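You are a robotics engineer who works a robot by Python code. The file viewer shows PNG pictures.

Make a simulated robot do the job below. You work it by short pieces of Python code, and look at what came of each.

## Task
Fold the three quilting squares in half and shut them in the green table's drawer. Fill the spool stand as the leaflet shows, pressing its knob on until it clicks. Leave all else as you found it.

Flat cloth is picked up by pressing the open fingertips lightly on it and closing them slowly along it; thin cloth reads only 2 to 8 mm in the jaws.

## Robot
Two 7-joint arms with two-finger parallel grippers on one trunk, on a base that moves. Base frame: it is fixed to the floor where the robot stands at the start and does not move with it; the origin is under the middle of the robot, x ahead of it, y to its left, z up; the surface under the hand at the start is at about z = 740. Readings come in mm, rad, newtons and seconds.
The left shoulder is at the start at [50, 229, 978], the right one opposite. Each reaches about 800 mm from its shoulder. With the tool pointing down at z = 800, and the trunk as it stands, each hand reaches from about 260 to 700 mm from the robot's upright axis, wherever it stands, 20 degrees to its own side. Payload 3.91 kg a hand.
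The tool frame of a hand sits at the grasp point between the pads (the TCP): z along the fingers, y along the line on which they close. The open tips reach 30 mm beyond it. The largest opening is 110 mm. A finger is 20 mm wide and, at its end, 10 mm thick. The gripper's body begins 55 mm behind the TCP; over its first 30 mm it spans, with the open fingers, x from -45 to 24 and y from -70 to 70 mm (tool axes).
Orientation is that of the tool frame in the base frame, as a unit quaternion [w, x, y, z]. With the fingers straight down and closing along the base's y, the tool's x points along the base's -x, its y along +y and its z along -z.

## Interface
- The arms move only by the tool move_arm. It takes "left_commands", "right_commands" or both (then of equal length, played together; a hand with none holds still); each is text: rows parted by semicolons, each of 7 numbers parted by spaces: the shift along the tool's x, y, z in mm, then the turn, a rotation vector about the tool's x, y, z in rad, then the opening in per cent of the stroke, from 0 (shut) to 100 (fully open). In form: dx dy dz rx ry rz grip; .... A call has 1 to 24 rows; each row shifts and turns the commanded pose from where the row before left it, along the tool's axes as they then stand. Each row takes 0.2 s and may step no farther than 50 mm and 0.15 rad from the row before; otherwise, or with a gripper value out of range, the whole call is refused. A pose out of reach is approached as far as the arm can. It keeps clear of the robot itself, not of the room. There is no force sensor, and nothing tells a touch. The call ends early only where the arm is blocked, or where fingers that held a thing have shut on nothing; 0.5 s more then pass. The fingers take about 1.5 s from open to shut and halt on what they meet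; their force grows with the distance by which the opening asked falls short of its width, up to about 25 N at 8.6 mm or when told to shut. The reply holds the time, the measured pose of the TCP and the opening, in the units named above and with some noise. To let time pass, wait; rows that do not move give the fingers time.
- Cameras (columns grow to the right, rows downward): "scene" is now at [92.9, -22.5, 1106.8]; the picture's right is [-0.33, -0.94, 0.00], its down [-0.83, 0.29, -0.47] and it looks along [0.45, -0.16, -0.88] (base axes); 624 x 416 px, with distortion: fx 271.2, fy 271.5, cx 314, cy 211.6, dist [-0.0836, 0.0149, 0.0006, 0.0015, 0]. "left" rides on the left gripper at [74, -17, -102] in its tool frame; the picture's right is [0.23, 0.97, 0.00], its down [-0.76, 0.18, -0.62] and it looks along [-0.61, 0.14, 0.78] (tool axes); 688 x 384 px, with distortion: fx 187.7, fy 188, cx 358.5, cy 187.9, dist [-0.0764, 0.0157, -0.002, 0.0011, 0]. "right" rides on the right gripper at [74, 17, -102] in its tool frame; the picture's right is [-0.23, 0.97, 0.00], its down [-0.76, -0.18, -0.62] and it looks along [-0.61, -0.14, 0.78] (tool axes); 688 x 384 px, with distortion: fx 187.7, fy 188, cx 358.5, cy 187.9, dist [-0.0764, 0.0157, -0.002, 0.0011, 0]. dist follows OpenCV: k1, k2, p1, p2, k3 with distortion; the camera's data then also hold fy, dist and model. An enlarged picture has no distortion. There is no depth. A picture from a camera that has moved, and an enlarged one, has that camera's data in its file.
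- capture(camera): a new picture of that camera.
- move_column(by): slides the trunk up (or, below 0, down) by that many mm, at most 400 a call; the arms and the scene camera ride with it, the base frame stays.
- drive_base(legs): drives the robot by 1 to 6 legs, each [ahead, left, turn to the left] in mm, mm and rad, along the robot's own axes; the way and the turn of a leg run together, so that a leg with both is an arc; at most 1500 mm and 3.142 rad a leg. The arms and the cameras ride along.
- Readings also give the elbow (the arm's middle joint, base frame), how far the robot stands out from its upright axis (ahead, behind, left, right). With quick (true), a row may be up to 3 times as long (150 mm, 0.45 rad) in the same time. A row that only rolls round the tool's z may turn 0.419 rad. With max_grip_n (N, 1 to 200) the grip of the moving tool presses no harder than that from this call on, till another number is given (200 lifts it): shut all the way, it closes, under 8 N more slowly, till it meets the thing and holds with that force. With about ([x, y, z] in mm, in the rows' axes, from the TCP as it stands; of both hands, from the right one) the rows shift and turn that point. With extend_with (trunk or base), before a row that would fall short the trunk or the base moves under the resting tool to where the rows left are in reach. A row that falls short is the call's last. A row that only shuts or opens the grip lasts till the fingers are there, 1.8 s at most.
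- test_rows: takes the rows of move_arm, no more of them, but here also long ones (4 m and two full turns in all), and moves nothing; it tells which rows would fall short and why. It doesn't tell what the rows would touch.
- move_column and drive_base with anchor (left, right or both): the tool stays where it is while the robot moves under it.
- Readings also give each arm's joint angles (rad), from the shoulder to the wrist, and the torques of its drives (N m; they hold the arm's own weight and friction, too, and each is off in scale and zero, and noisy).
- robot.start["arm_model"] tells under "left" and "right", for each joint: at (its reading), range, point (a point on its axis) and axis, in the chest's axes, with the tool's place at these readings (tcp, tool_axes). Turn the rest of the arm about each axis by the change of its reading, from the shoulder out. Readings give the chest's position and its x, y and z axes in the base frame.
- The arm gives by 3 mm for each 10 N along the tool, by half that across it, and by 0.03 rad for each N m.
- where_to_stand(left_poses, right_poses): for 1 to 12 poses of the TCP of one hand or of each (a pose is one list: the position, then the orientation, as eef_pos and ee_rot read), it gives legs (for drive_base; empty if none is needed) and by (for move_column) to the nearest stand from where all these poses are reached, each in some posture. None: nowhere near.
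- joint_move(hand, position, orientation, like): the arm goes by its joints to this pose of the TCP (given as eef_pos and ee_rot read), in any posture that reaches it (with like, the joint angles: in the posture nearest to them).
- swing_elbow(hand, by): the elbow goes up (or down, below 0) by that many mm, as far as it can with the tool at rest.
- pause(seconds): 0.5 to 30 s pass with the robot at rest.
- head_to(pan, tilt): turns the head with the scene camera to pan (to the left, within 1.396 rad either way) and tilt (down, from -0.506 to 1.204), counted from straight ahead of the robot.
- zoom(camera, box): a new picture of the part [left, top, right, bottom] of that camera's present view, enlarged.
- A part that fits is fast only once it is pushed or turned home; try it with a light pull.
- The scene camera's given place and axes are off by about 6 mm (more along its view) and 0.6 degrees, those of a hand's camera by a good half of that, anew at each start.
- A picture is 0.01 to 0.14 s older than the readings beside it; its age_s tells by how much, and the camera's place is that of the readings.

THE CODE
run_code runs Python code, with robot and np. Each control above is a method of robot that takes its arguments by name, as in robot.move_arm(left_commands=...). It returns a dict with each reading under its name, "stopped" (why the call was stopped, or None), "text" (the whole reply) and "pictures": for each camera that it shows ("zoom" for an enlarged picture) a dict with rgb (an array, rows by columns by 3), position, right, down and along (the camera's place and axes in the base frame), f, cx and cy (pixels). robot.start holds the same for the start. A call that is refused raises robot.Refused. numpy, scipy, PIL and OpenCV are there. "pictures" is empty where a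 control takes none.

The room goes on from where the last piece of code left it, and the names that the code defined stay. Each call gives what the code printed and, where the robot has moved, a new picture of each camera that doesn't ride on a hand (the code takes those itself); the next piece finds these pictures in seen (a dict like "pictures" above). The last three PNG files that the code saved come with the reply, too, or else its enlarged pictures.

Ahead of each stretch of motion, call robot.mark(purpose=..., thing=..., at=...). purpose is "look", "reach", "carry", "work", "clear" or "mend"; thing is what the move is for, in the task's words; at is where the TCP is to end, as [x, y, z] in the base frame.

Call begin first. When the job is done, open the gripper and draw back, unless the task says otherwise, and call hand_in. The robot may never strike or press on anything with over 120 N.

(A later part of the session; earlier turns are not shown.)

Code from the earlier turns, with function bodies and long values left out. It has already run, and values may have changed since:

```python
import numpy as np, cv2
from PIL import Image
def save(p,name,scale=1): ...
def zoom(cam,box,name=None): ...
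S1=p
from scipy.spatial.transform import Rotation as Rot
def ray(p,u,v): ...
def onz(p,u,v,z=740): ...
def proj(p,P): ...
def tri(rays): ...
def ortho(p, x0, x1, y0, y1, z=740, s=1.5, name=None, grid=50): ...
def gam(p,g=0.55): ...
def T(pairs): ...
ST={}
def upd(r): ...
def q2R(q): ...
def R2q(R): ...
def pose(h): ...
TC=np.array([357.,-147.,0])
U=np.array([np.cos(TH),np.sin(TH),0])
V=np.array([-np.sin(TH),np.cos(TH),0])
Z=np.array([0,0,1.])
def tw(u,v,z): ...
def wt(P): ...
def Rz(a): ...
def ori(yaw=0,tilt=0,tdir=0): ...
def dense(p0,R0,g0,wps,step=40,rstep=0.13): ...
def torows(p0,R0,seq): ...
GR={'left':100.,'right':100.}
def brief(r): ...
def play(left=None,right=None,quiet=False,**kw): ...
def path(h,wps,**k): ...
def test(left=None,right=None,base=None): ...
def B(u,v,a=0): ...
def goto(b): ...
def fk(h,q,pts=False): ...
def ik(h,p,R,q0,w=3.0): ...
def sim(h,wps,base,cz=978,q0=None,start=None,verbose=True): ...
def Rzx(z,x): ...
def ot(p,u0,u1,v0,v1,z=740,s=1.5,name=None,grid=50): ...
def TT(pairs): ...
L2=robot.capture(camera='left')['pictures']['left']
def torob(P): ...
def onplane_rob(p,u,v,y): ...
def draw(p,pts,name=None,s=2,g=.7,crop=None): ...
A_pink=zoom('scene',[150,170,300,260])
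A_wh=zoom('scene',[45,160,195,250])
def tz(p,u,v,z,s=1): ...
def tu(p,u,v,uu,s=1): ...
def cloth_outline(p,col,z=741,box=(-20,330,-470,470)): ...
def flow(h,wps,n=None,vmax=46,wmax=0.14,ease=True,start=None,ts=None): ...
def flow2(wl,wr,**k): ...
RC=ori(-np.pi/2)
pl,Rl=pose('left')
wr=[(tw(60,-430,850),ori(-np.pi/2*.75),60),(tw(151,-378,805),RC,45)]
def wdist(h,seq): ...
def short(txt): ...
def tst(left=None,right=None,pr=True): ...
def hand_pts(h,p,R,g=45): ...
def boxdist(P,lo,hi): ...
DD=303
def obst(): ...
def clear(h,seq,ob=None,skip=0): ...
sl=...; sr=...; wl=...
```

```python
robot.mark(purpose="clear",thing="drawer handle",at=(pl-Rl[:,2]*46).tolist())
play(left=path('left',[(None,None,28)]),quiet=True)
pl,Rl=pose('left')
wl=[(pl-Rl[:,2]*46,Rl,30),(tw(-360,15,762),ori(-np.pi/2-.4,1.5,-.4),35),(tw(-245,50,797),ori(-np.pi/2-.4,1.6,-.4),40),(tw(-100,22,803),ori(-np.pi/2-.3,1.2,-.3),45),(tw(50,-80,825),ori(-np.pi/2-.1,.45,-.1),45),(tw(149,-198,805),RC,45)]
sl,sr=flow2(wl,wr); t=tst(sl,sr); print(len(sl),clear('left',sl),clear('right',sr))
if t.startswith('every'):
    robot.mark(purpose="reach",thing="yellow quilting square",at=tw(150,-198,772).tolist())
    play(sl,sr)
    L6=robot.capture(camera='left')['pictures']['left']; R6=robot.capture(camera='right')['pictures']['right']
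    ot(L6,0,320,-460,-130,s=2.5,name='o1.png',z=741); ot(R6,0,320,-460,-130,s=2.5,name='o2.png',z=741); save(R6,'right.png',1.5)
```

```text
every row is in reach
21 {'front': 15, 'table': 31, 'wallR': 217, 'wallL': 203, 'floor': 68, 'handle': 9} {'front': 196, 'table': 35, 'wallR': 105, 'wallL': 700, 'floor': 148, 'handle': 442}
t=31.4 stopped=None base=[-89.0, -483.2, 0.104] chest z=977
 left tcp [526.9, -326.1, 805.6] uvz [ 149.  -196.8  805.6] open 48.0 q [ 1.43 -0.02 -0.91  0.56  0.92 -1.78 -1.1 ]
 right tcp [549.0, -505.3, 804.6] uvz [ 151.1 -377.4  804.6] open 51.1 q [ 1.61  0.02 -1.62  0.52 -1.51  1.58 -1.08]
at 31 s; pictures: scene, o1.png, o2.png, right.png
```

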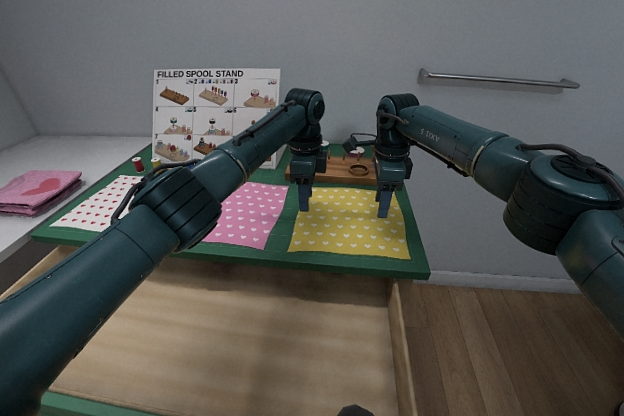

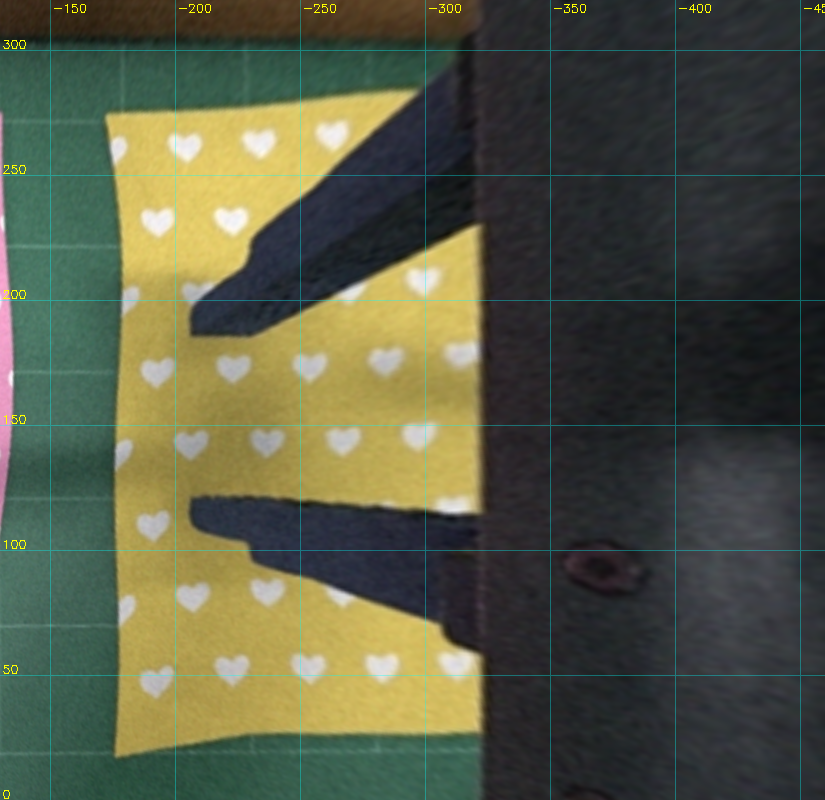

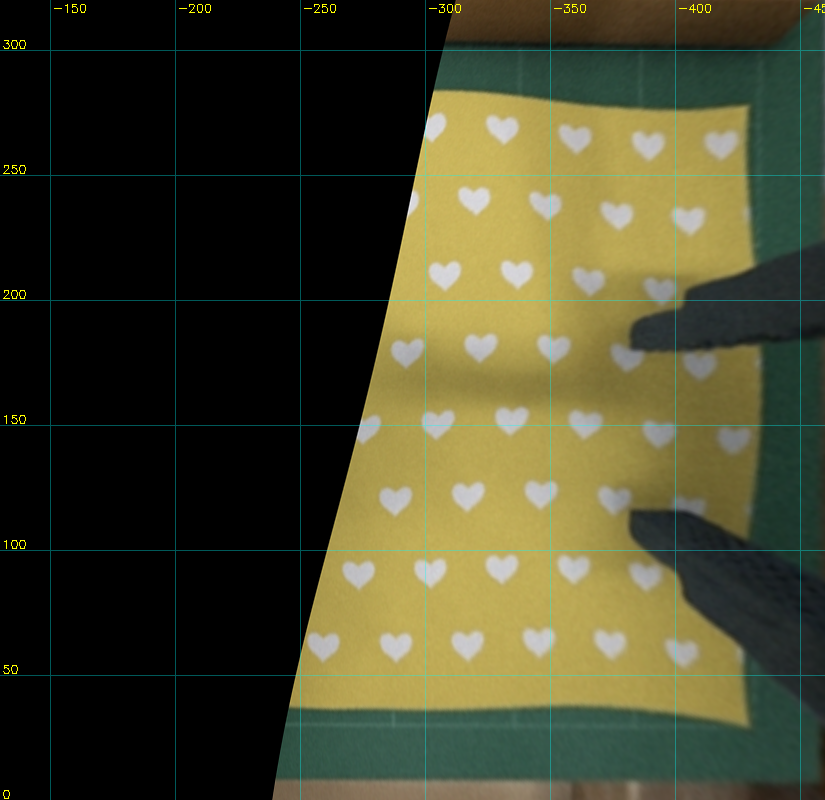

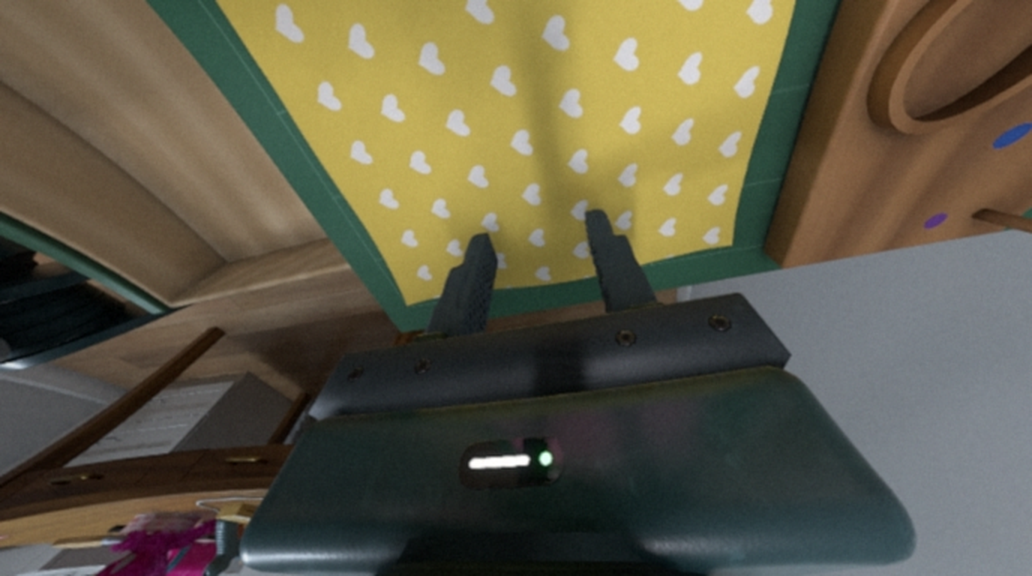

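```python
CMD={}
def go(left=None,right=None,quiet=False,**kw):
    """like play; remembers the pose asked for"""
    for h,s in(('left',left),('right',right)):
        if s is not None: CMD[h]=s[-1]
    return play(left,right,quiet=quiet,**kw)
sl,sr=flow2([(tw(149,-198,772),RC,47)],[(tw(156,-380,768),RC,47)],vmax=12)
r=go(sl,sr)
for h in('left','right'): print(h,r[h+'_joint torques'],(pose(h)[0]-CMD[h][0]).round(1))
zl_=zoom('left',[280,100,440,200]); zr_=zoom('right',[280,100,440,200])
save(zl_,'z1.png'); save(zr_,'z2.png')
```

```text
t=32.8 stopped=None base=[-89.0, -483.2, 0.104] chest z=978
 left tcp [527.7, -327.3, 772.2] uvz [ 149.7 -198.1  772.2] open 50.7 q [ 1.38 -0.03 -0.92  0.54  0.9  -1.72 -1.11]
 right tcp [553.7, -507.5, 771.5] uvz [ 155.6 -380.1  771.5] open 51.1 q [ 1.56 -0.01 -1.63  0.44 -1.52  1.53 -1.12]
left [18.33, -3.36, 2.95, 3.47, 0.31, 0.2, 0.03] [ 0.7 -0.   0.2]
right [9.27, 0.47, 1.4, -0.98, -0.21, 0.17, -0.06] [-0.4 -0.1  3.5]
at 33 s; pictures: scene, z1.png, z2.png
```

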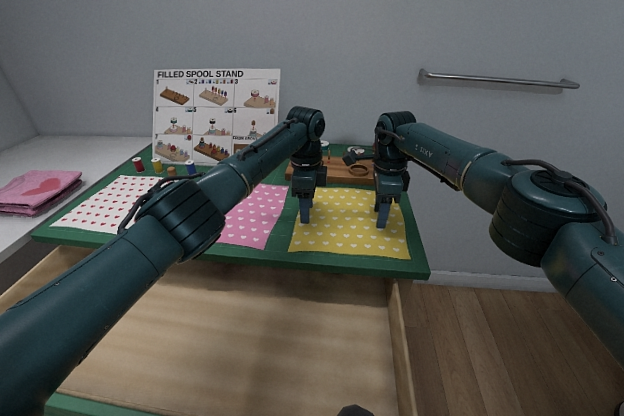

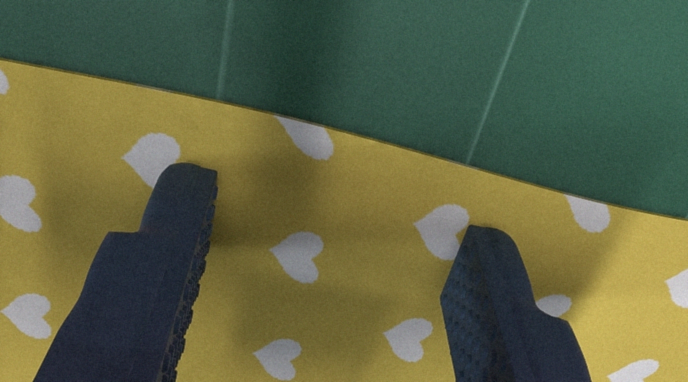

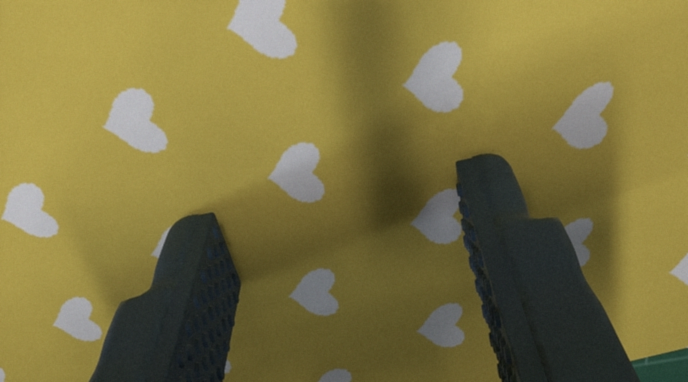

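```python
r=go(left=path('left',[(tw(149,-198,769.3),RC,47)]))
for h in('left','right'): print(h,r[h+'_joint torques'],(pose(h)[0]-CMD[h][0]).round(1),Rot.from_matrix(pose(h)[1]@RC.T).as_rotvec().round(3))
```

```text
t=33.3 stopped=None base=[-88.9, -483.2, 0.104] chest z=978
 left tcp [526.8, -327.8, 771.1] uvz [ 148.7 -198.5  771.1] open 50.3 q [ 1.37 -0.02 -0.92  0.56  0.9  -1.72 -1.11]
 right tcp [553.7, -507.6, 771.5] uvz [ 155.5 -380.2  771.5] open 51.1 q [ 1.56 -0.01 -1.63  0.44 -1.52  1.53 -1.12]
left [15.91, -2.75, 2.56, 3.39, 0.46, -0.18, 0.06] [-0.2 -0.5  1.8] [ 0.003 -0.003 -0.001]
right [9.04, 1.63, 1.27, -0.35, -0.18, 0.15, 0.0] [-0.4 -0.2  3.5] [ 0.003  0.    -0.001]
at 33 s; pictures: scene
```

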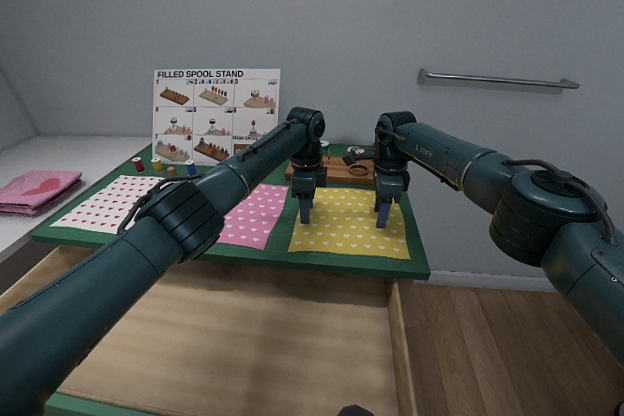

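```python
robot.mark(purpose="work",thing="pinch the yellow square along its midline",at=tw(149,-198,771).tolist())
def grip_rows(gs): return ';'.join('0 0 0 0 0 0 %g'%g for g in gs)
gs=[41,35,29,23,17,11,0]
r=upd(robot.move_arm(left_commands=grip_rows(gs),right_commands=grip_rows(gs))); GR['left']=GR['right']=0; brief(r)
def look(h,box,name=None,g=.8,s=1):
    p=zoom(h,box)
    if name: save(gam(p,g),name,s)
    return p
look('left',[220,50,500,230],'z1.png');look('right',[220,50,500,230],'z2.png');look('scene',[270,170,430,270],'z3.png',s=1.5);
```

```text
t=41.0 stopped=None base=[-89.0, -483.2, 0.104] chest z=978
 left tcp [526.8, -327.9, 771.2] uvz [ 148.7 -198.6  771.2] open 2.3 q [ 1.37 -0.02 -0.92  0.55  0.9  -1.72 -1.12]
 right tcp [554.1, -507.7, 771.4] uvz [ 155.9 -380.3  771.4] open 3.1 q [ 1.56 -0.02 -1.63  0.43 -1.52  1.53 -1.13]
at 41 s; pictures: scene, z1.png, z2.png, z3.png
```

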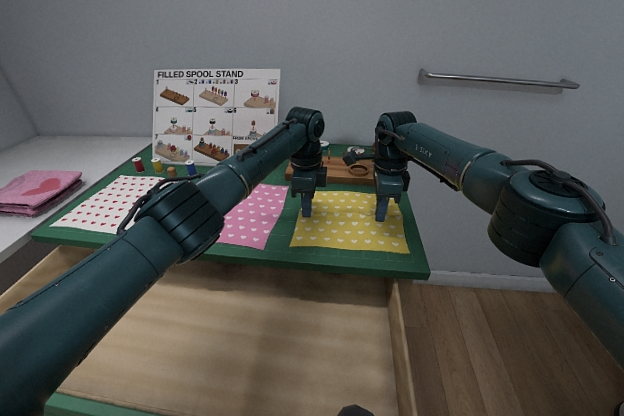

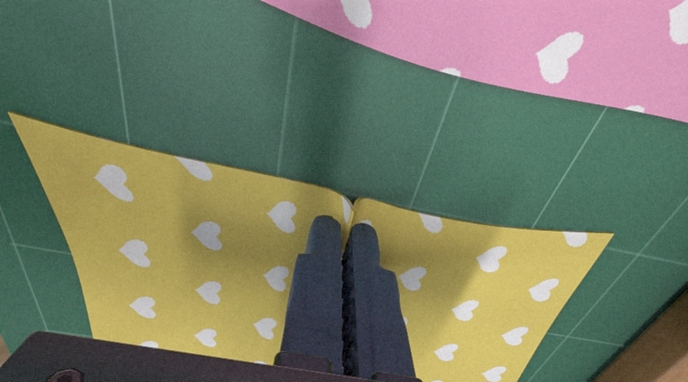

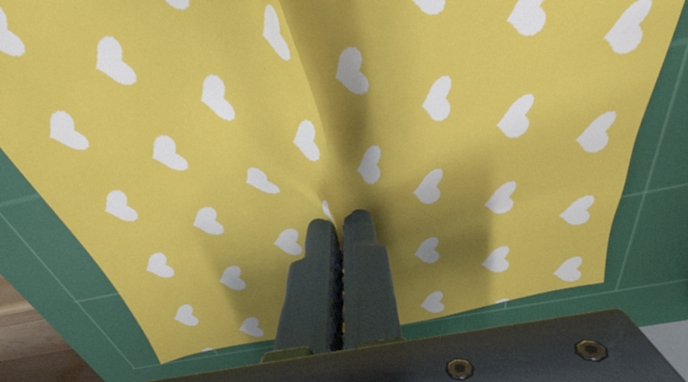

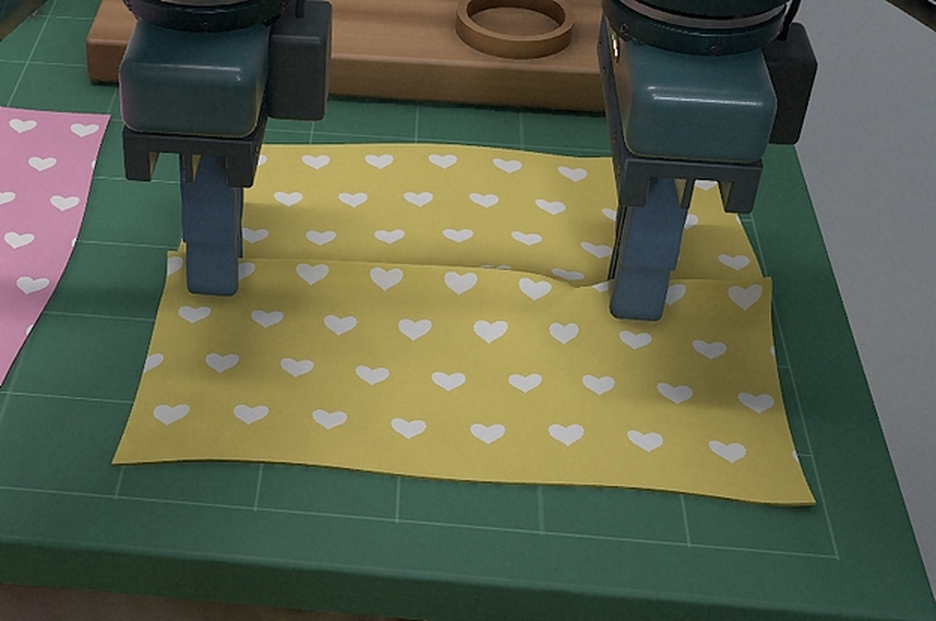

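```python
robot.mark(purpose="work",thing="fold the yellow square in half",at=tw(60,-185,905).tolist())
sl,sr=flow2([(tw(142,-198,830),RC,0),(tw(120,-194,890),RC,0),(tw(70,-184,905),RC,0)],[(tw(149,-380,830),RC,0),(tw(126,-376,890),RC,0),(tw(74,-366,905),RC,0)],vmax=20)
t=tst(sl,sr)
if t.startswith('every'):
    r=go(sl,sr)
    for h in('left','right'): print(h,(pose(h)[0]-CMD[h][0]).round(1))
    look('left',[200,20,520,240],'z1.png');look('right',[200,20,520,240],'z2.png');look('scene',[250,130,450,280],'z3.png',s=1.5);
```

```text
every row is in reach
t=43.7 stopped=None base=[-89.0, -483.2, 0.104] chest z=979
 left tcp [446.3, -322.4, 902.8] uvz [  69.3 -184.2  902.8] open 2.3 q [ 1.51  0.26 -1.05  1.18  1.3  -2.01 -0.72]
 right tcp [471.7, -503.3, 902.2] uvz [  74.5 -366.8  902.2] open 2.7 q [ 1.78  0.26 -1.55  1.1  -1.42  1.73 -0.72]
left [-0.7 -0.3 -2.2]
right [ 0.6 -0.7 -2.8]
at 44 s; pictures: scene, z1.png, z2.png, z3.png
```

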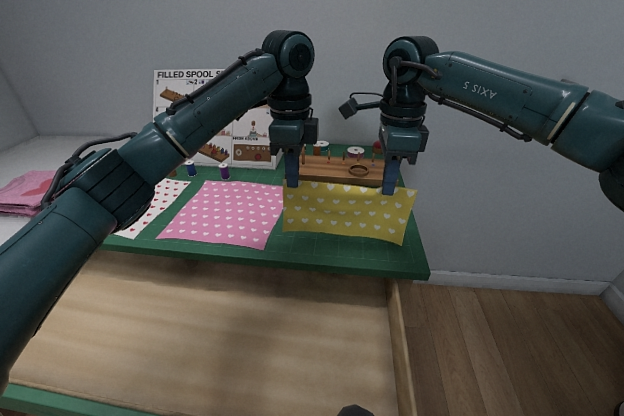

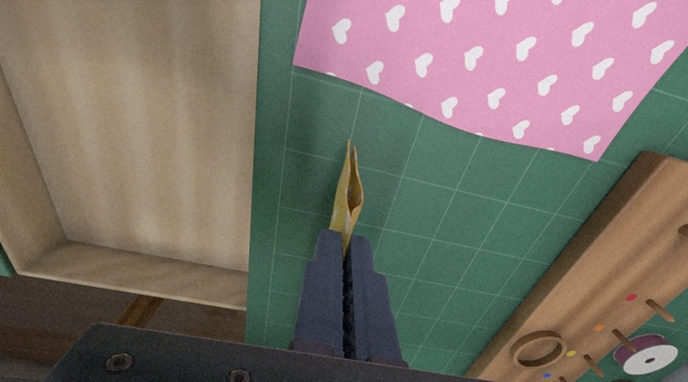

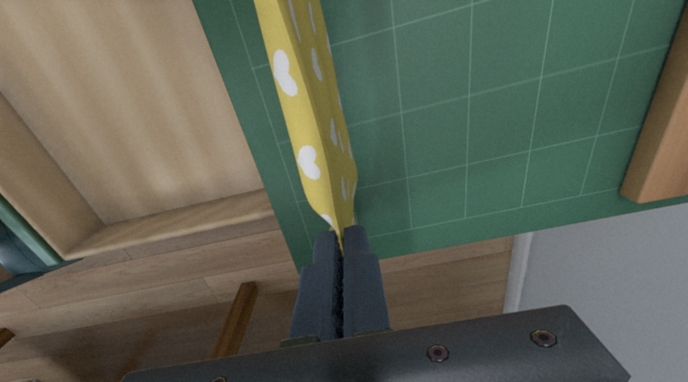

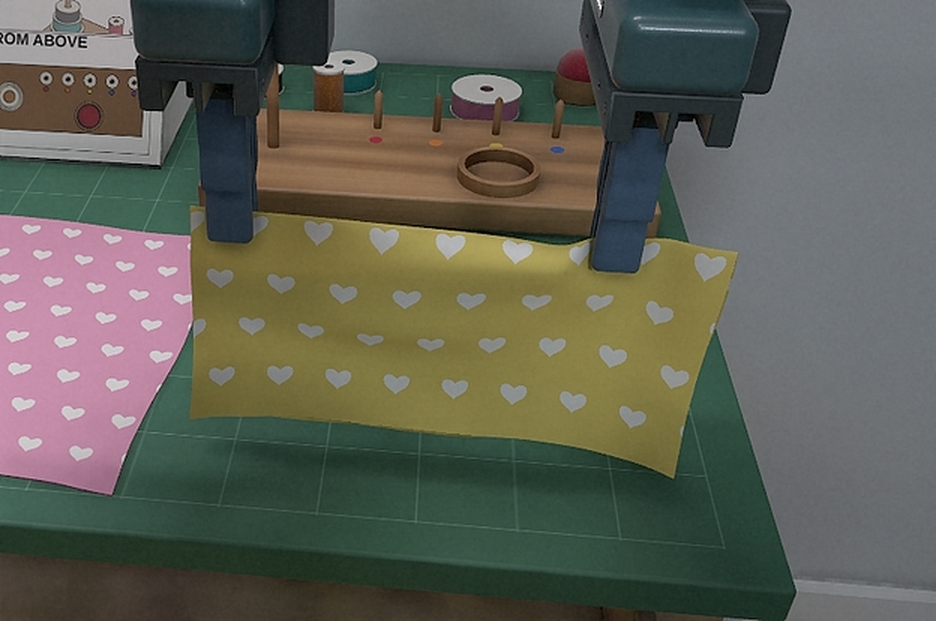

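```python
pz=zoom('scene',[250,130,450,280])
for nm,(a,b) in {'TL':(191,207),'TR':(738,252),'BL':(191,416),'BR':(675,477),'Bmid':(430,433),'tipL':(230,243),'tipR':(616,272)}.items():
    print(nm,tu(pz,a,b,72 if 'tip' not in nm else (60 if nm=='tipL' else 65),1.5))
def laydown(vl,vr,zf=627,u0=-35,uend=-160,tilt=.33):
    out=[]
    for v in(vl,vr):
        w=[]
        for u,z,t in[(u0+15,zf+215,0),(u0,zf+125,0),(u0-22,zf+88,.08),(u0-62,zf+48,.2),(uend+15,zf+16,tilt-.03),(uend,zf+9,tilt)]:
            R=ori(-np.pi/2,t); w.append((tw(u,v,z)-R[:,2]*30,R,0))
        out.append(w)
    return out
wl,wr=laydown(-149,-331)
sl,sr=flow2(wl,wr,vmax=22); print(len(sl)); tst(sl,sr); print(clear('left',sl),clear('right',sr))
```

```text
TL [  72.  -163.7  881.6]
TR [  72.  -413.2  875.5]
BL [  72.  -154.5  751.1]
BR [  72.  -412.8  735. ]
Bmid [  72.  -283.   752.4]
tipL [  60.  -183.9  870.8]
tipR [  65.  -360.5  865.2]
19
every row is in reach
{'front': 13, 'table': 20, 'wallR': 197, 'wallL': 435, 'floor': 5, 'handle': 74} {'front': 13, 'table': 21, 'wallR': 15, 'wallL': 618, 'floor': 5, 'handle': 200}
at 46 s; pictures: scene, 135_zoom.png
```

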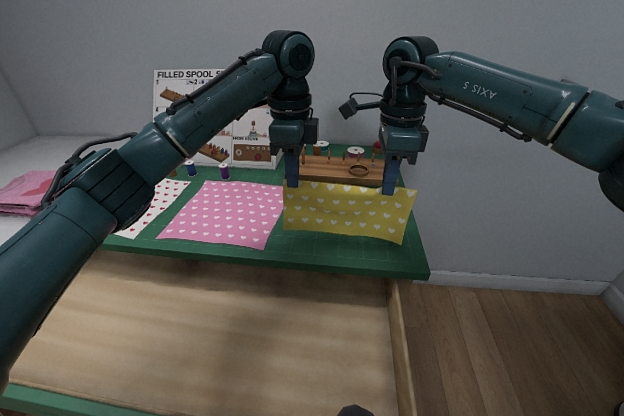

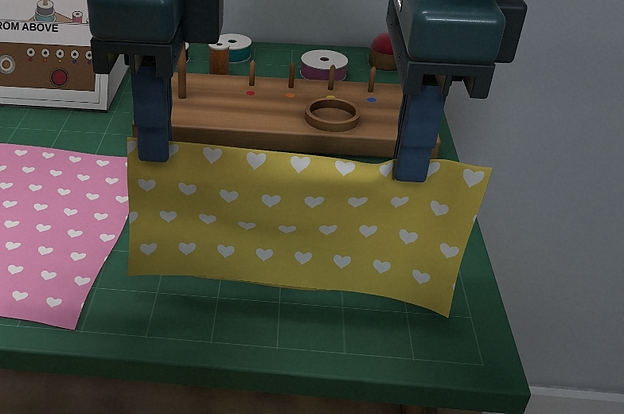

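```python
def laydown(vl,vr,zf=627,u0=-27,tilt=.31,first=None):
    out=[]
    for v in(vl,vr):
        w=[]
        for du,z,t in[(-4,235,0),(0,150,0),(15,118,.03),(50,85,.12),(88,48,.22),(122,18,tilt-.02),(137,9,tilt)]:
            R=ori(-np.pi/2,t); w.append((tw(u0-du,v,zf+z)-R[:,2]*30,R,0))
        out.append(w)
    return out
wl,wr=laydown(-146,-328)
sl,sr=flow2(wl,wr,vmax=20); print(len(sl)); t=tst(sl,sr); print(clear('left',sl),clear('right',sr))
if t.startswith('every'):
    robot.mark(purpose="carry",thing="folded yellow square into the drawer",at=sl[-1][0].tolist())
    r=go(sl,sr)
    for h in('left','right'): print(h,(pose(h)[0]-CMD[h][0]).round(1))
    look('left',[200,20,600,280],'z1.png');look('right',[200,20,600,280],'z2.png');look('scene',[220,250,450,416],'z3.png',s=1.5);
```

```text
21
every row is in reach
{'front': 10, 'table': 24, 'wallR': 200, 'wallL': 432, 'floor': 5, 'handle': 70} {'front': 10, 'table': 24, 'wallR': 18, 'wallL': 615, 'floor': 5, 'handle': 197}
t=50.2 stopped=None base=[-89.0, -483.2, 0.104] chest z=978
 left tcp [201.8, -311.6, 664.4] uvz [-172.5 -146.4  664.4] open 2.3 q [ 1.13  0.8  -1.72  2.41  0.7  -1.52  0.09]
 right tcp [220.5, -492.8, 664.4] uvz [-174.  -328.6  664.4] open 2.3 q [ 1.43  0.35 -1.96  2.23 -2.25  1.44  0.44]
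left [ 0.7 -0.3 -0.2]
right [-0.7 -0.6 -0.2]
at 50 s; pictures: scene, z1.png, z2.png, z3.png
```

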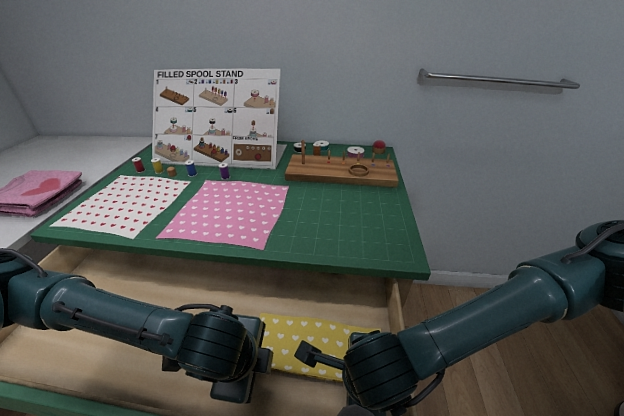

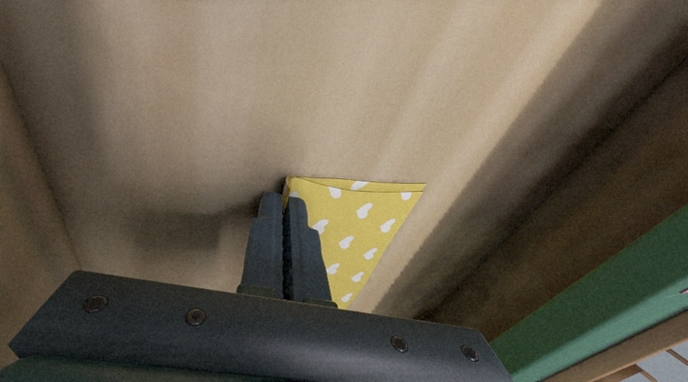

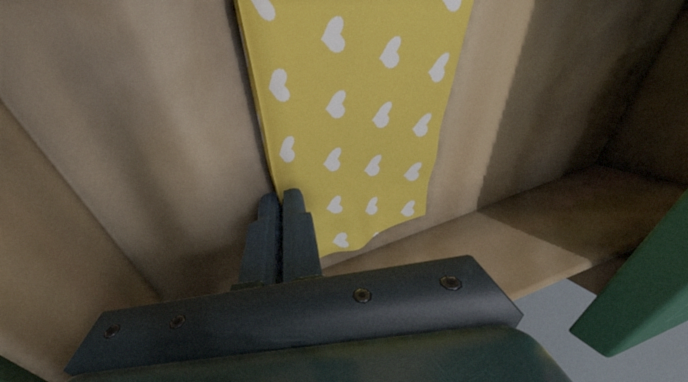

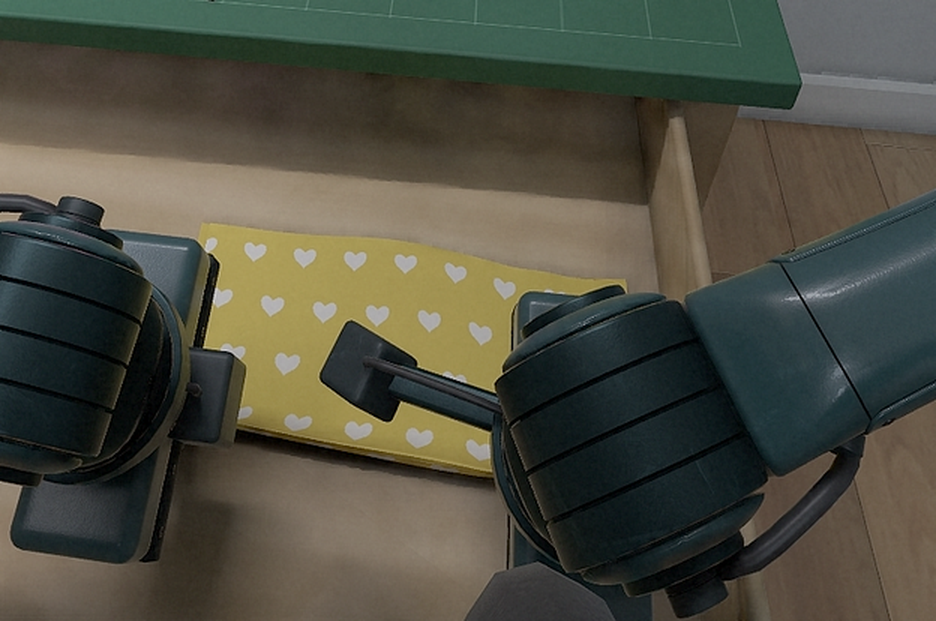

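```python
def release(open_=32,rise=70):
    s={}
    for h in('left','right'):
        p,R=pose(h)
        s[h]=[(p+Z*1,R,open_),(p+Z*3,R,open_),(p+Z*5,R,open_),(p+Z*7-U*1,R,open_),(p+Z*14-U*4,R,open_),(p+Z*30-U*6,R,open_),(p+Z*52-U*2,R,open_+5),(p+Z*rise+U*8,R,open_+10)]
    robot.mark(purpose="clear",thing="folded square in the drawer",at=s['left'][-1][0].tolist())
    return go(s['left'],s['right'])
r=release()
look('left',[200,20,600,280],'z1.png');look('right',[200,20,600,280],'z2.png');look('scene',[220,250,450,416],'z3.png',s=1.5);
```

```text
t=52.7 stopped=None base=[-89.0, -483.2, 0.104] chest z=978
 left tcp [210.2, -309.9, 734.0] uvz [-163.9 -145.6  734. ] open 46.4 q [ 1.27  0.82 -1.56  2.48  0.96 -1.63  0.08]
 right tcp [228.7, -492.7, 734.5] uvz [-165.8 -329.4  734.5] open 46.4 q [ 1.57  0.38 -1.82  2.3  -2.02  1.5   0.39]
at 53 s; pictures: scene, z1.png, z2.png, z3.png
```

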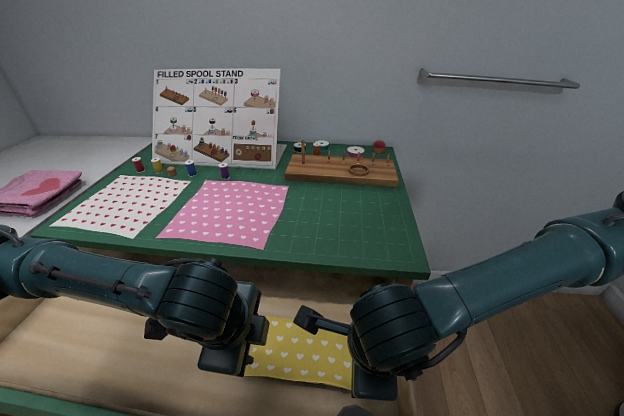

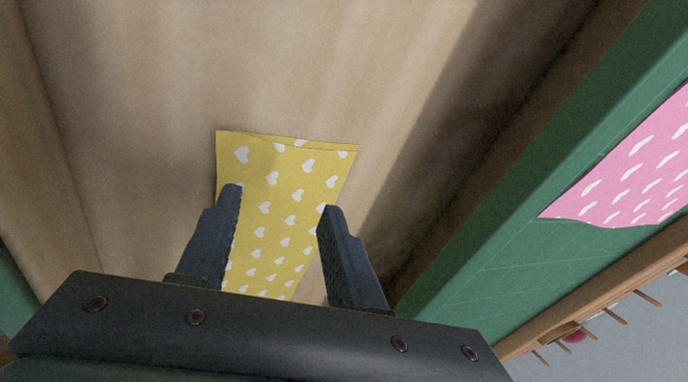

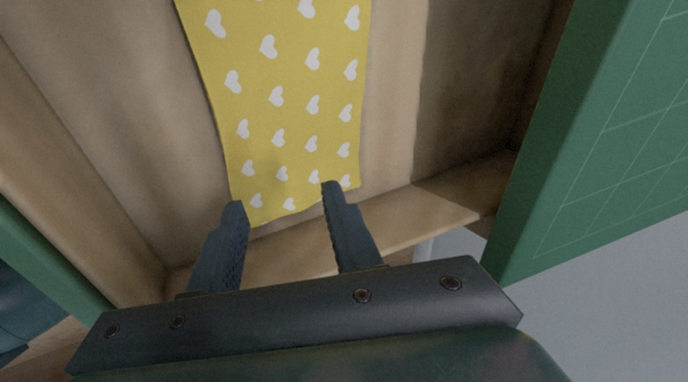

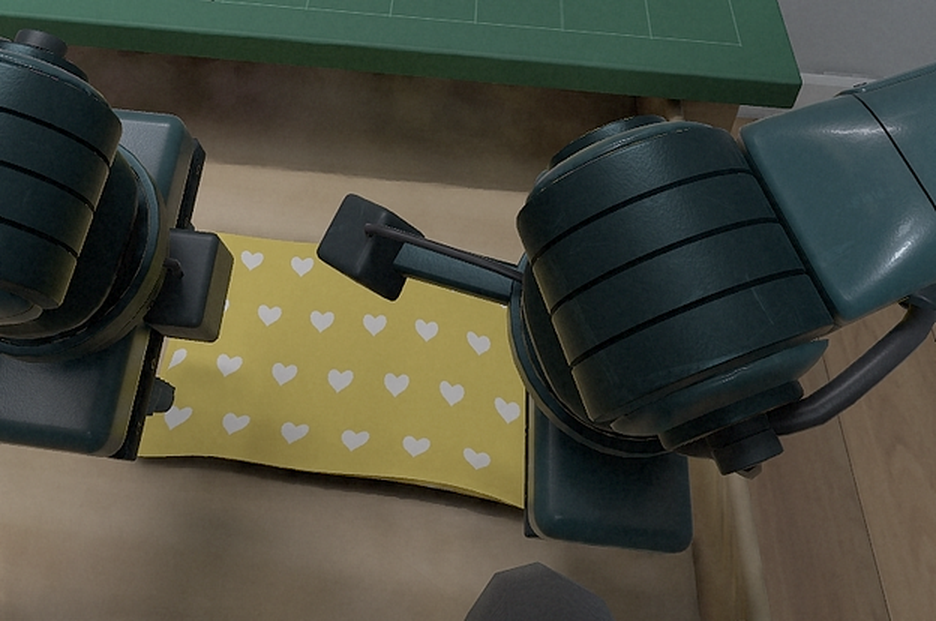

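```python
L7=robot.capture(camera='left')['pictures']['left']; R7=robot.capture(camera='right')['pictures']['right']
save(gam(L7,.55),'left.png',1.5); save(gam(R7,.55),'right.png',1.5)
print(torob(L7['position']),torob(R7['position']))
im=gam(L2,.5)['rgb']; Image.fromarray(im[:260,:300]).resize((1200,1040),Image.LANCZOS).save('z1.png')
```

```text
[267.83543573 215.66054198 825.9       ] [300.19709843  32.5114148  835.4       ]
at 53 s; pictures: left.png, right.png, z1.png
```

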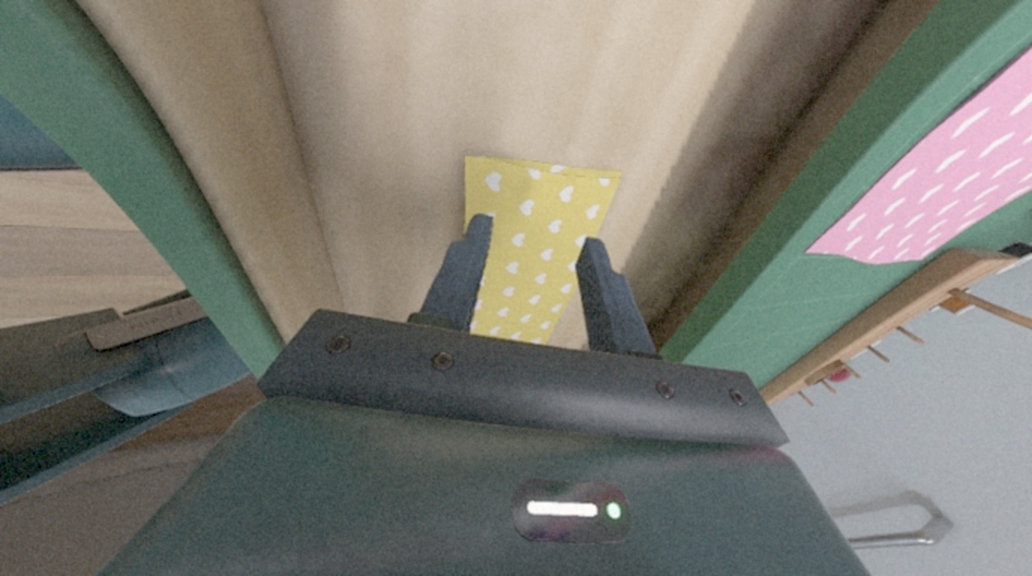

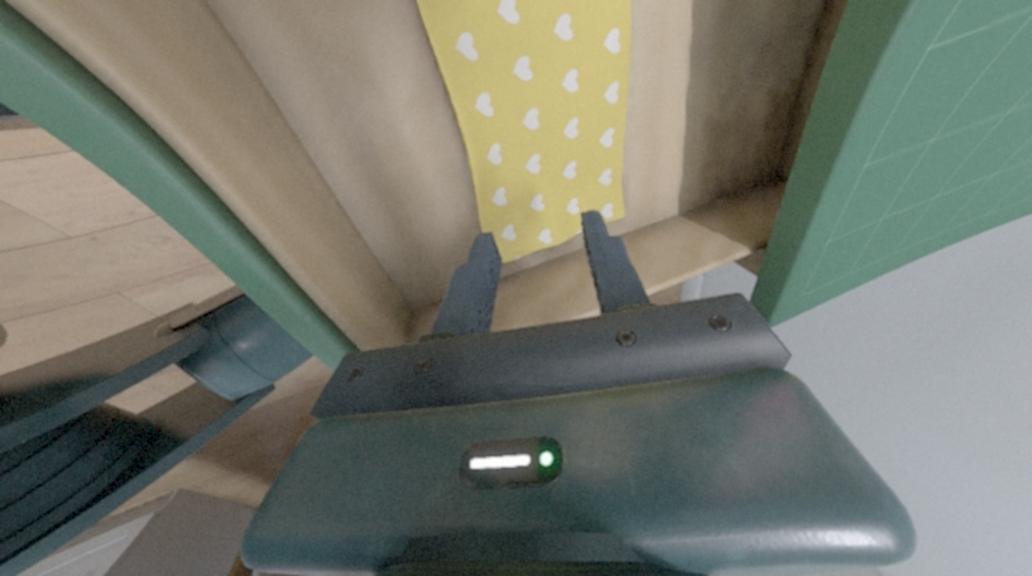

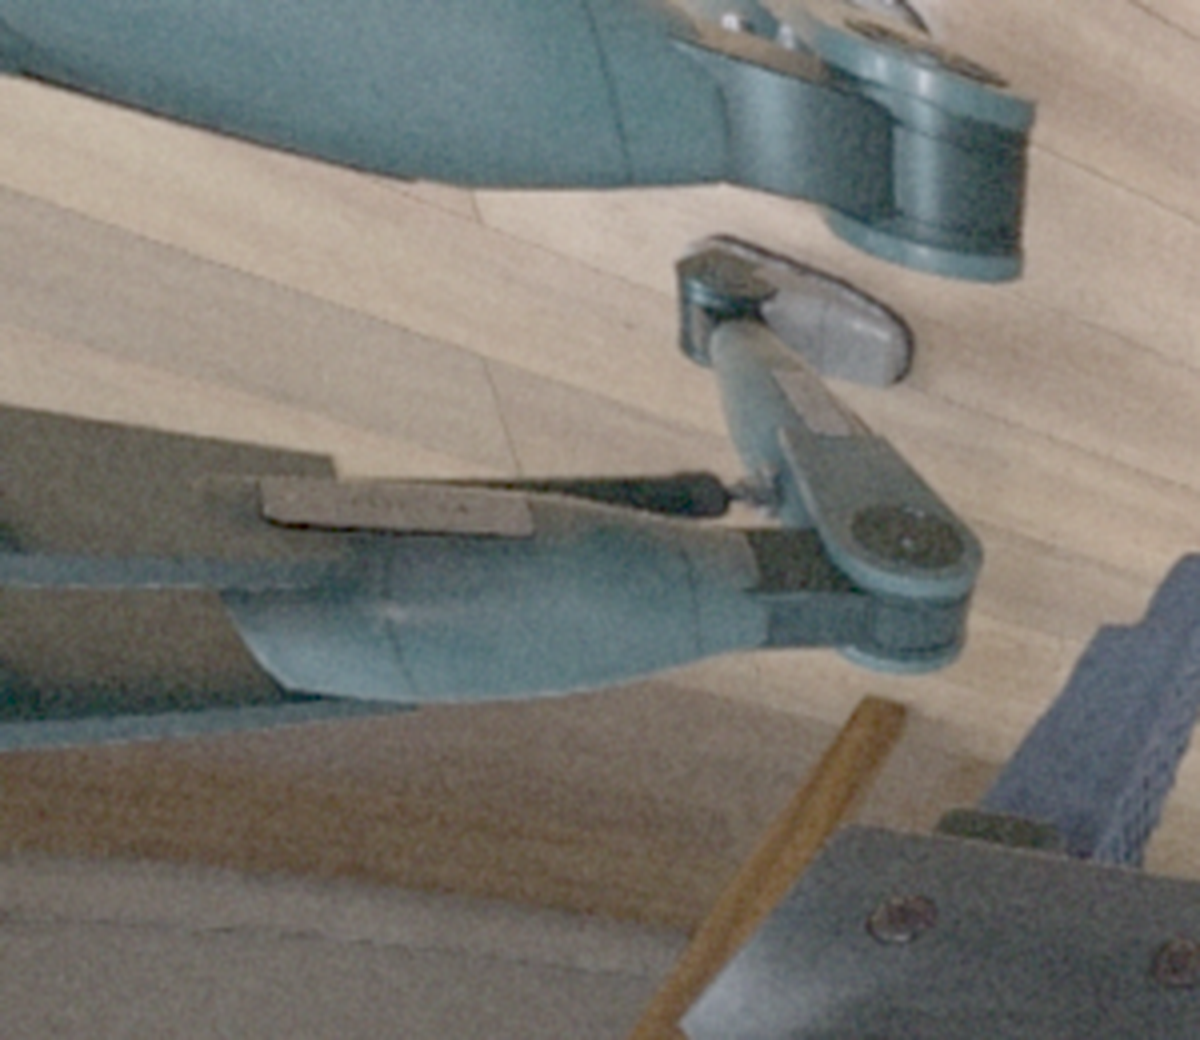

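```python
b=ST['robot x, y, heading']
def fromrob(P): return Rz(b[2])@np.array(P,float)+np.array([b[0],b[1],0])
for x in [147,120,90,60]:
    print(x,[proj(L7,fromrob([x,y,664]))[0].round().tolist() for y in(120,0,-120)],[proj(R7,fromrob([x,y,664]))[0].round().tolist() for y in(0,-120)])
for y in[-80,-120,-150]:
    print(y,[onplane_rob(R7,u/1.5,v/1.5,y) for u,v in[(275,388),(180,455),(90,530),(200,345),(0,440)]])
cloth_outline(A_pink,(152,-3))
cloth_outline(S1,(152,-3))
cloth_outline(A_wh,(152,294))
```

```text
147 [[111.0, 147.0], [174.0, 241.0], [206.0, 286.0]] [[129.0, 169.0], [224.0, 253.0]]
120 [[49.0, 143.0], [145.0, 244.0], [185.0, 289.0]] [[95.0, 181.0], [203.0, 261.0]]
90 [[-76.0, 133.0], [107.0, 247.0], [160.0, 292.0]] [[49.0, 194.0], [179.0, 270.0]]
60 [[-398.0, 104.0], [59.0, 252.0], [133.0, 297.0]] [[-12.0, 209.0], [155.0, 279.0]]
-80 [array([144., -80., 697.]), array([102., -80., 722.]), array([ 87., -80., 745.]), array([ 33., -80., 606.]), array([-52., -80., 646.])]
-120 [array([  88., -120.,  647.]), array([  32., -120.,  682.]), array([  12., -120.,  713.]), array([ -61., -120.,  524.]), array([-178., -120.,  579.])]
-150 [array([  46., -150.,  610.]), array([ -21., -150.,  651.]), array([ -45., -150.,  688.]), array([-133., -150.,  463.]), array([-272., -150.,  528.])]
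v -113: u 20.0..269.0 mid 144.5
v -86: u 25.0..269.5 mid 147.2
v -58: u 27.0..273.0 mid 150.0
v -30: u 28.5..277.0 mid 152.8
v -3: u 26.5..279.5 mid 153.0
v 24: u 27.5..281.0 mid 154.2
v 52: u 29.0..275.5 mid 152.2
v 80: u 29.0..275.0 mid 152.0
v 107: u 25.5..274.5 mid 150.0
u 42: v -123.5..125.5 mid 1.0
u 102: v -128.0..124.0 mid -2.0
u 152: v -133.5..122.5 mid -5.5
u 202: v -132.0..117.5 mid -7.2
u 262: v -129.0..120.5 mid -4.2
v -113: u 22.0..275.5 mid 148.8
v -86: u 27.0..277.5 mid 152.2
v -58: u 29.5..280.5 mid 155.0
v -30: u 30.5..284.5 mid 157.5
v -3: u 29.0..286.5 mid 157.8
v 24: u 30.5..288.5 mid 159.5
v 52: u 32.0..283.0 mid 157.5
v 80: u 31.5..280.5 mid 156.0
v 107: u 27.0..281.0 mid 154.0
u 42: v -125.0..125.5 mid 0.2
u 102: v -128.5..123.5 mid -2.5
u 152: v -110.5..123.0 mid 6.2
u 202: v -133.0..118.0 mid -7.5
u 262: v -129.0..120.0 mid -4.5
v 184: u 14.5..265.0 mid 139.8
v 212: u 19.0..267.5 mid 143.2
v 239: u 23.0..272.5 mid 147.8
v 266: u 24.5..276.0 mid 150.2
v 294: u 25.0..279.0 mid 152.0
v 322: u 27.0..278.5 mid 152.8
v 349: u 30.0..277.0 mid 153.5
v 376: u 30.5..276.5 mid 153.5
v 404: u 29.0..277.5 mid 153.2
u 42: v 176.5..428.5 mid 302.5
u 102: v 169.5..424.0 mid 296.8
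u 152: v 162.0..420.0 mid 291.0
u 202: v 162.5..414.5 mid 288.5
u 262: v 162.0..414.0 mid 288.0
at 53 s; pictures: none, as the robot has not moved
```

```python
def goto(bb):
    c=ST['robot x, y, heading']; d=Rz(-c[2])@np.array([bb[0]-c[0],bb[1]-c[1],0]); a=bb[2]-c[2]
    k=1 if abs(a)<1e-6 else (a/2)/np.sin(a/2)
    d=Rz(-a/2)@d*k
    return [float(d[0]),float(d[1]),float(a)]
robot.mark(purpose="reach",thing="pink quilting square",at=tw(150,88,772).tolist())
sl,sr=flow2([(tw(-95,-160,800),ori(-np.pi/2,.18),47),(tw(20,-183,830),RC,47),(tw(120,-193,815),RC,47)],[(tw(-95,-344,800),ori(-np.pi/2,.18),47),(tw(20,-367,830),RC,47),(tw(125,-377,815),RC,47)])
t=tst(sl,sr); print(clear('left',sl),clear('right',sr))
if t.startswith('every'):
    go(sl,sr,quiet=True)
    Y_done=zoom('scene',[220,280,420,410]); save(Y_done,'z1.png',1.5)
    leg=goto(B(-472,-4)); leg[2]=0.; print(leg)
    r=upd(robot.drive_base(legs=[leg])); brief(r); print(wt(r['chest position']))
    L8=robot.capture(camera='left')['pictures']['left']; R8=robot.capture(camera='right')['pictures']['right']
    a=ot(L8,0,320,-160,160,s=2,z=741); c=ot(R8,0,320,-160,160,s=2,z=741); Image.fromarray(np.hstack([a,c])).save('o1.png')
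```

```text
every row is in reach
{'front': 90, 'table': 45, 'wallR': 212, 'wallL': 451, 'floor': 90, 'handle': 147} {'front': 91, 'table': 45, 'wallR': 50, 'wallL': 632, 'floor': 91, 'handle': 262}
[7.5142735267125165, 280.7551562299302, 0.0]
t=58.1 stopped=None base=[-113.2, -207.0, 0.108] chest z=981
 left tcp [476.5, -50.6, 814.7] uvz [129.4  82.6 814.7] open 51.5 q [ 1.53  0.18 -1.38  0.87  1.42 -1.69 -0.89]
 right tcp [500.4, -233.3, 815.5] uvz [ 133.  -101.7  815.5] open 50.3 q [ 1.63  0.16 -1.61  0.83 -1.51  1.59 -0.91]
[-473.27878991   -6.91643128  981.3       ]
at 58 s; pictures: scene, z1.png, o1.png
```

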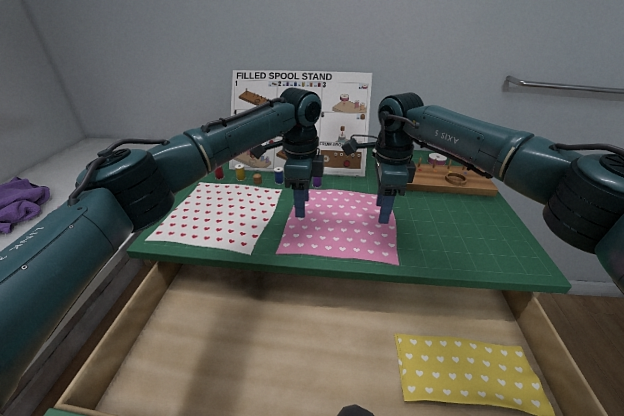

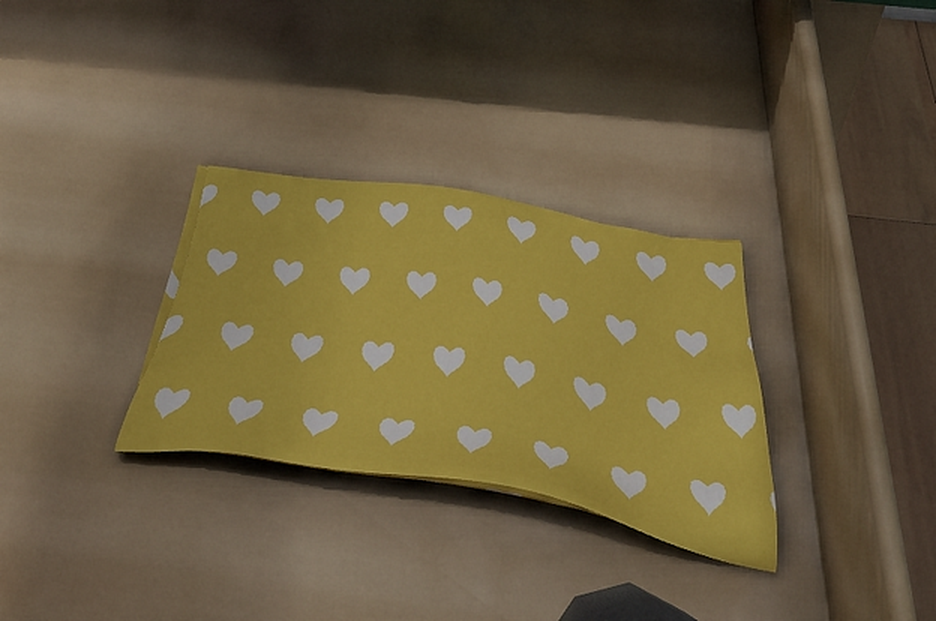

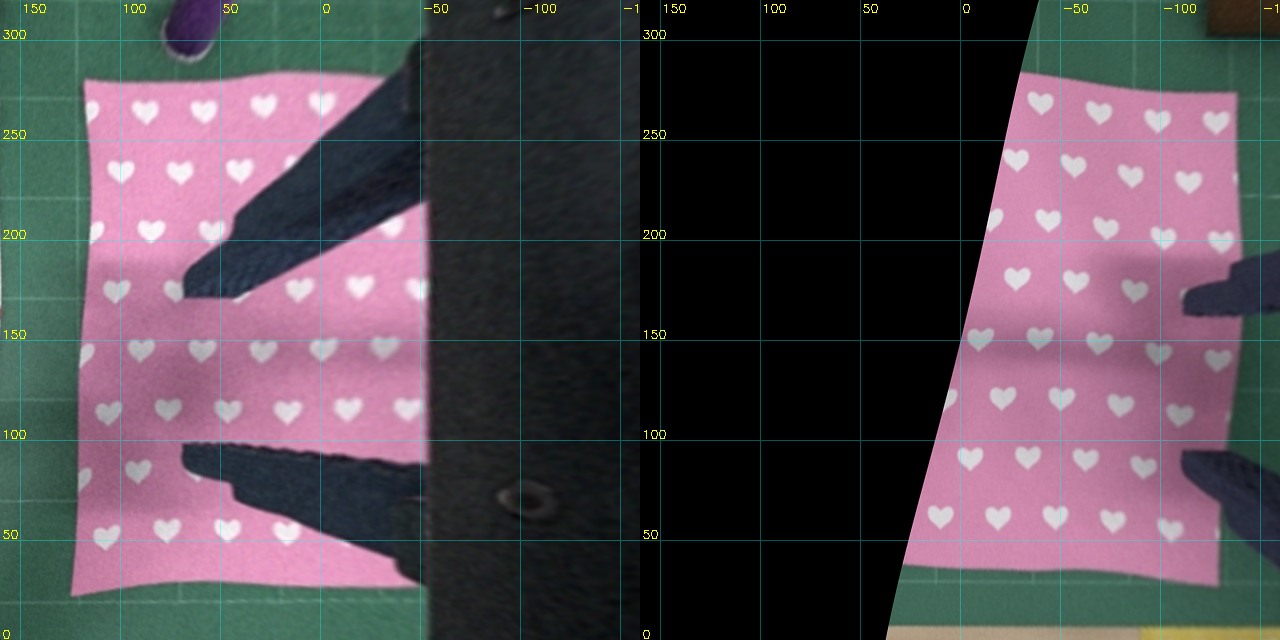

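```python
def press(pl_,pr_,Rl=RC,Rr=RC,z=768.6):
    sl,sr=flow2([(tw(pl_[0],pl_[1],790),Rl,47),(tw(pl_[0],pl_[1],z),Rl,47)],[(tw(pr_[0],pr_[1],790),Rr,47),(tw(pr_[0],pr_[1],z),Rr,47)],vmax=12)
    r=go(sl,sr)
    lag=[(pose(h)[0]-CMD[h][0])[2] for h in('left','right')]; print('give',np.round(lag,1)); return lag
def pinch():
    gs=[43,39,35,31,27,23,19,15,11,0]
    rows=';'.join('0 0 0.02 0 0 0 %g'%g for g in gs)+';0 0 0 0 0 0 0;0 0 0 0 0 0 0'
    r=upd(robot.move_arm(left_commands=rows,right_commands=rows)); GR['left']=GR['right']=0; brief(r)
lag=press((153,85),(152.5,-103))
if min(lag)>1.2 and max(lag)<5:
    robot.mark(purpose="work",thing="pinch the pink square along its midline",at=tw(153,85,771).tolist())
    pinch()
look('left',[220,50,500,230],'z1.png');look('right',[220,50,500,230],'z2.png');look('scene',[260,170,420,280],'z3.png',s=1.5);
```

```text
t=59.8 stopped=None base=[-113.2, -206.8, 0.108] chest z=981
 left tcp [499.1, -45.1, 770.8] uvz [152.5  85.5 770.8] open 51.5 q [ 1.48  0.09 -1.39  0.65  1.38 -1.6  -1.01]
 right tcp [519.5, -231.7, 772.1] uvz [ 152.1 -102.2  772.1] open 50.3 q [ 1.55  0.07 -1.63  0.62 -1.54  1.52 -1.02]
give [2.2 3.5]
t=64.6 stopped=None base=[-113.2, -206.9, 0.108] chest z=981
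 left tcp [498.9, -45.5, 770.7] uvz [152.3  85.2 770.7] open 0.0 q [ 1.48  0.09 -1.39  0.66  1.37 -1.6  -1.01]
 right tcp [519.4, -231.5, 771.8] uvz [ 152.  -102.   771.8] open 2.3 q [ 1.55  0.06 -1.63  0.61 -1.53  1.53 -1.03]
at 65 s; pictures: scene, z1.png, z2.png, z3.png
```

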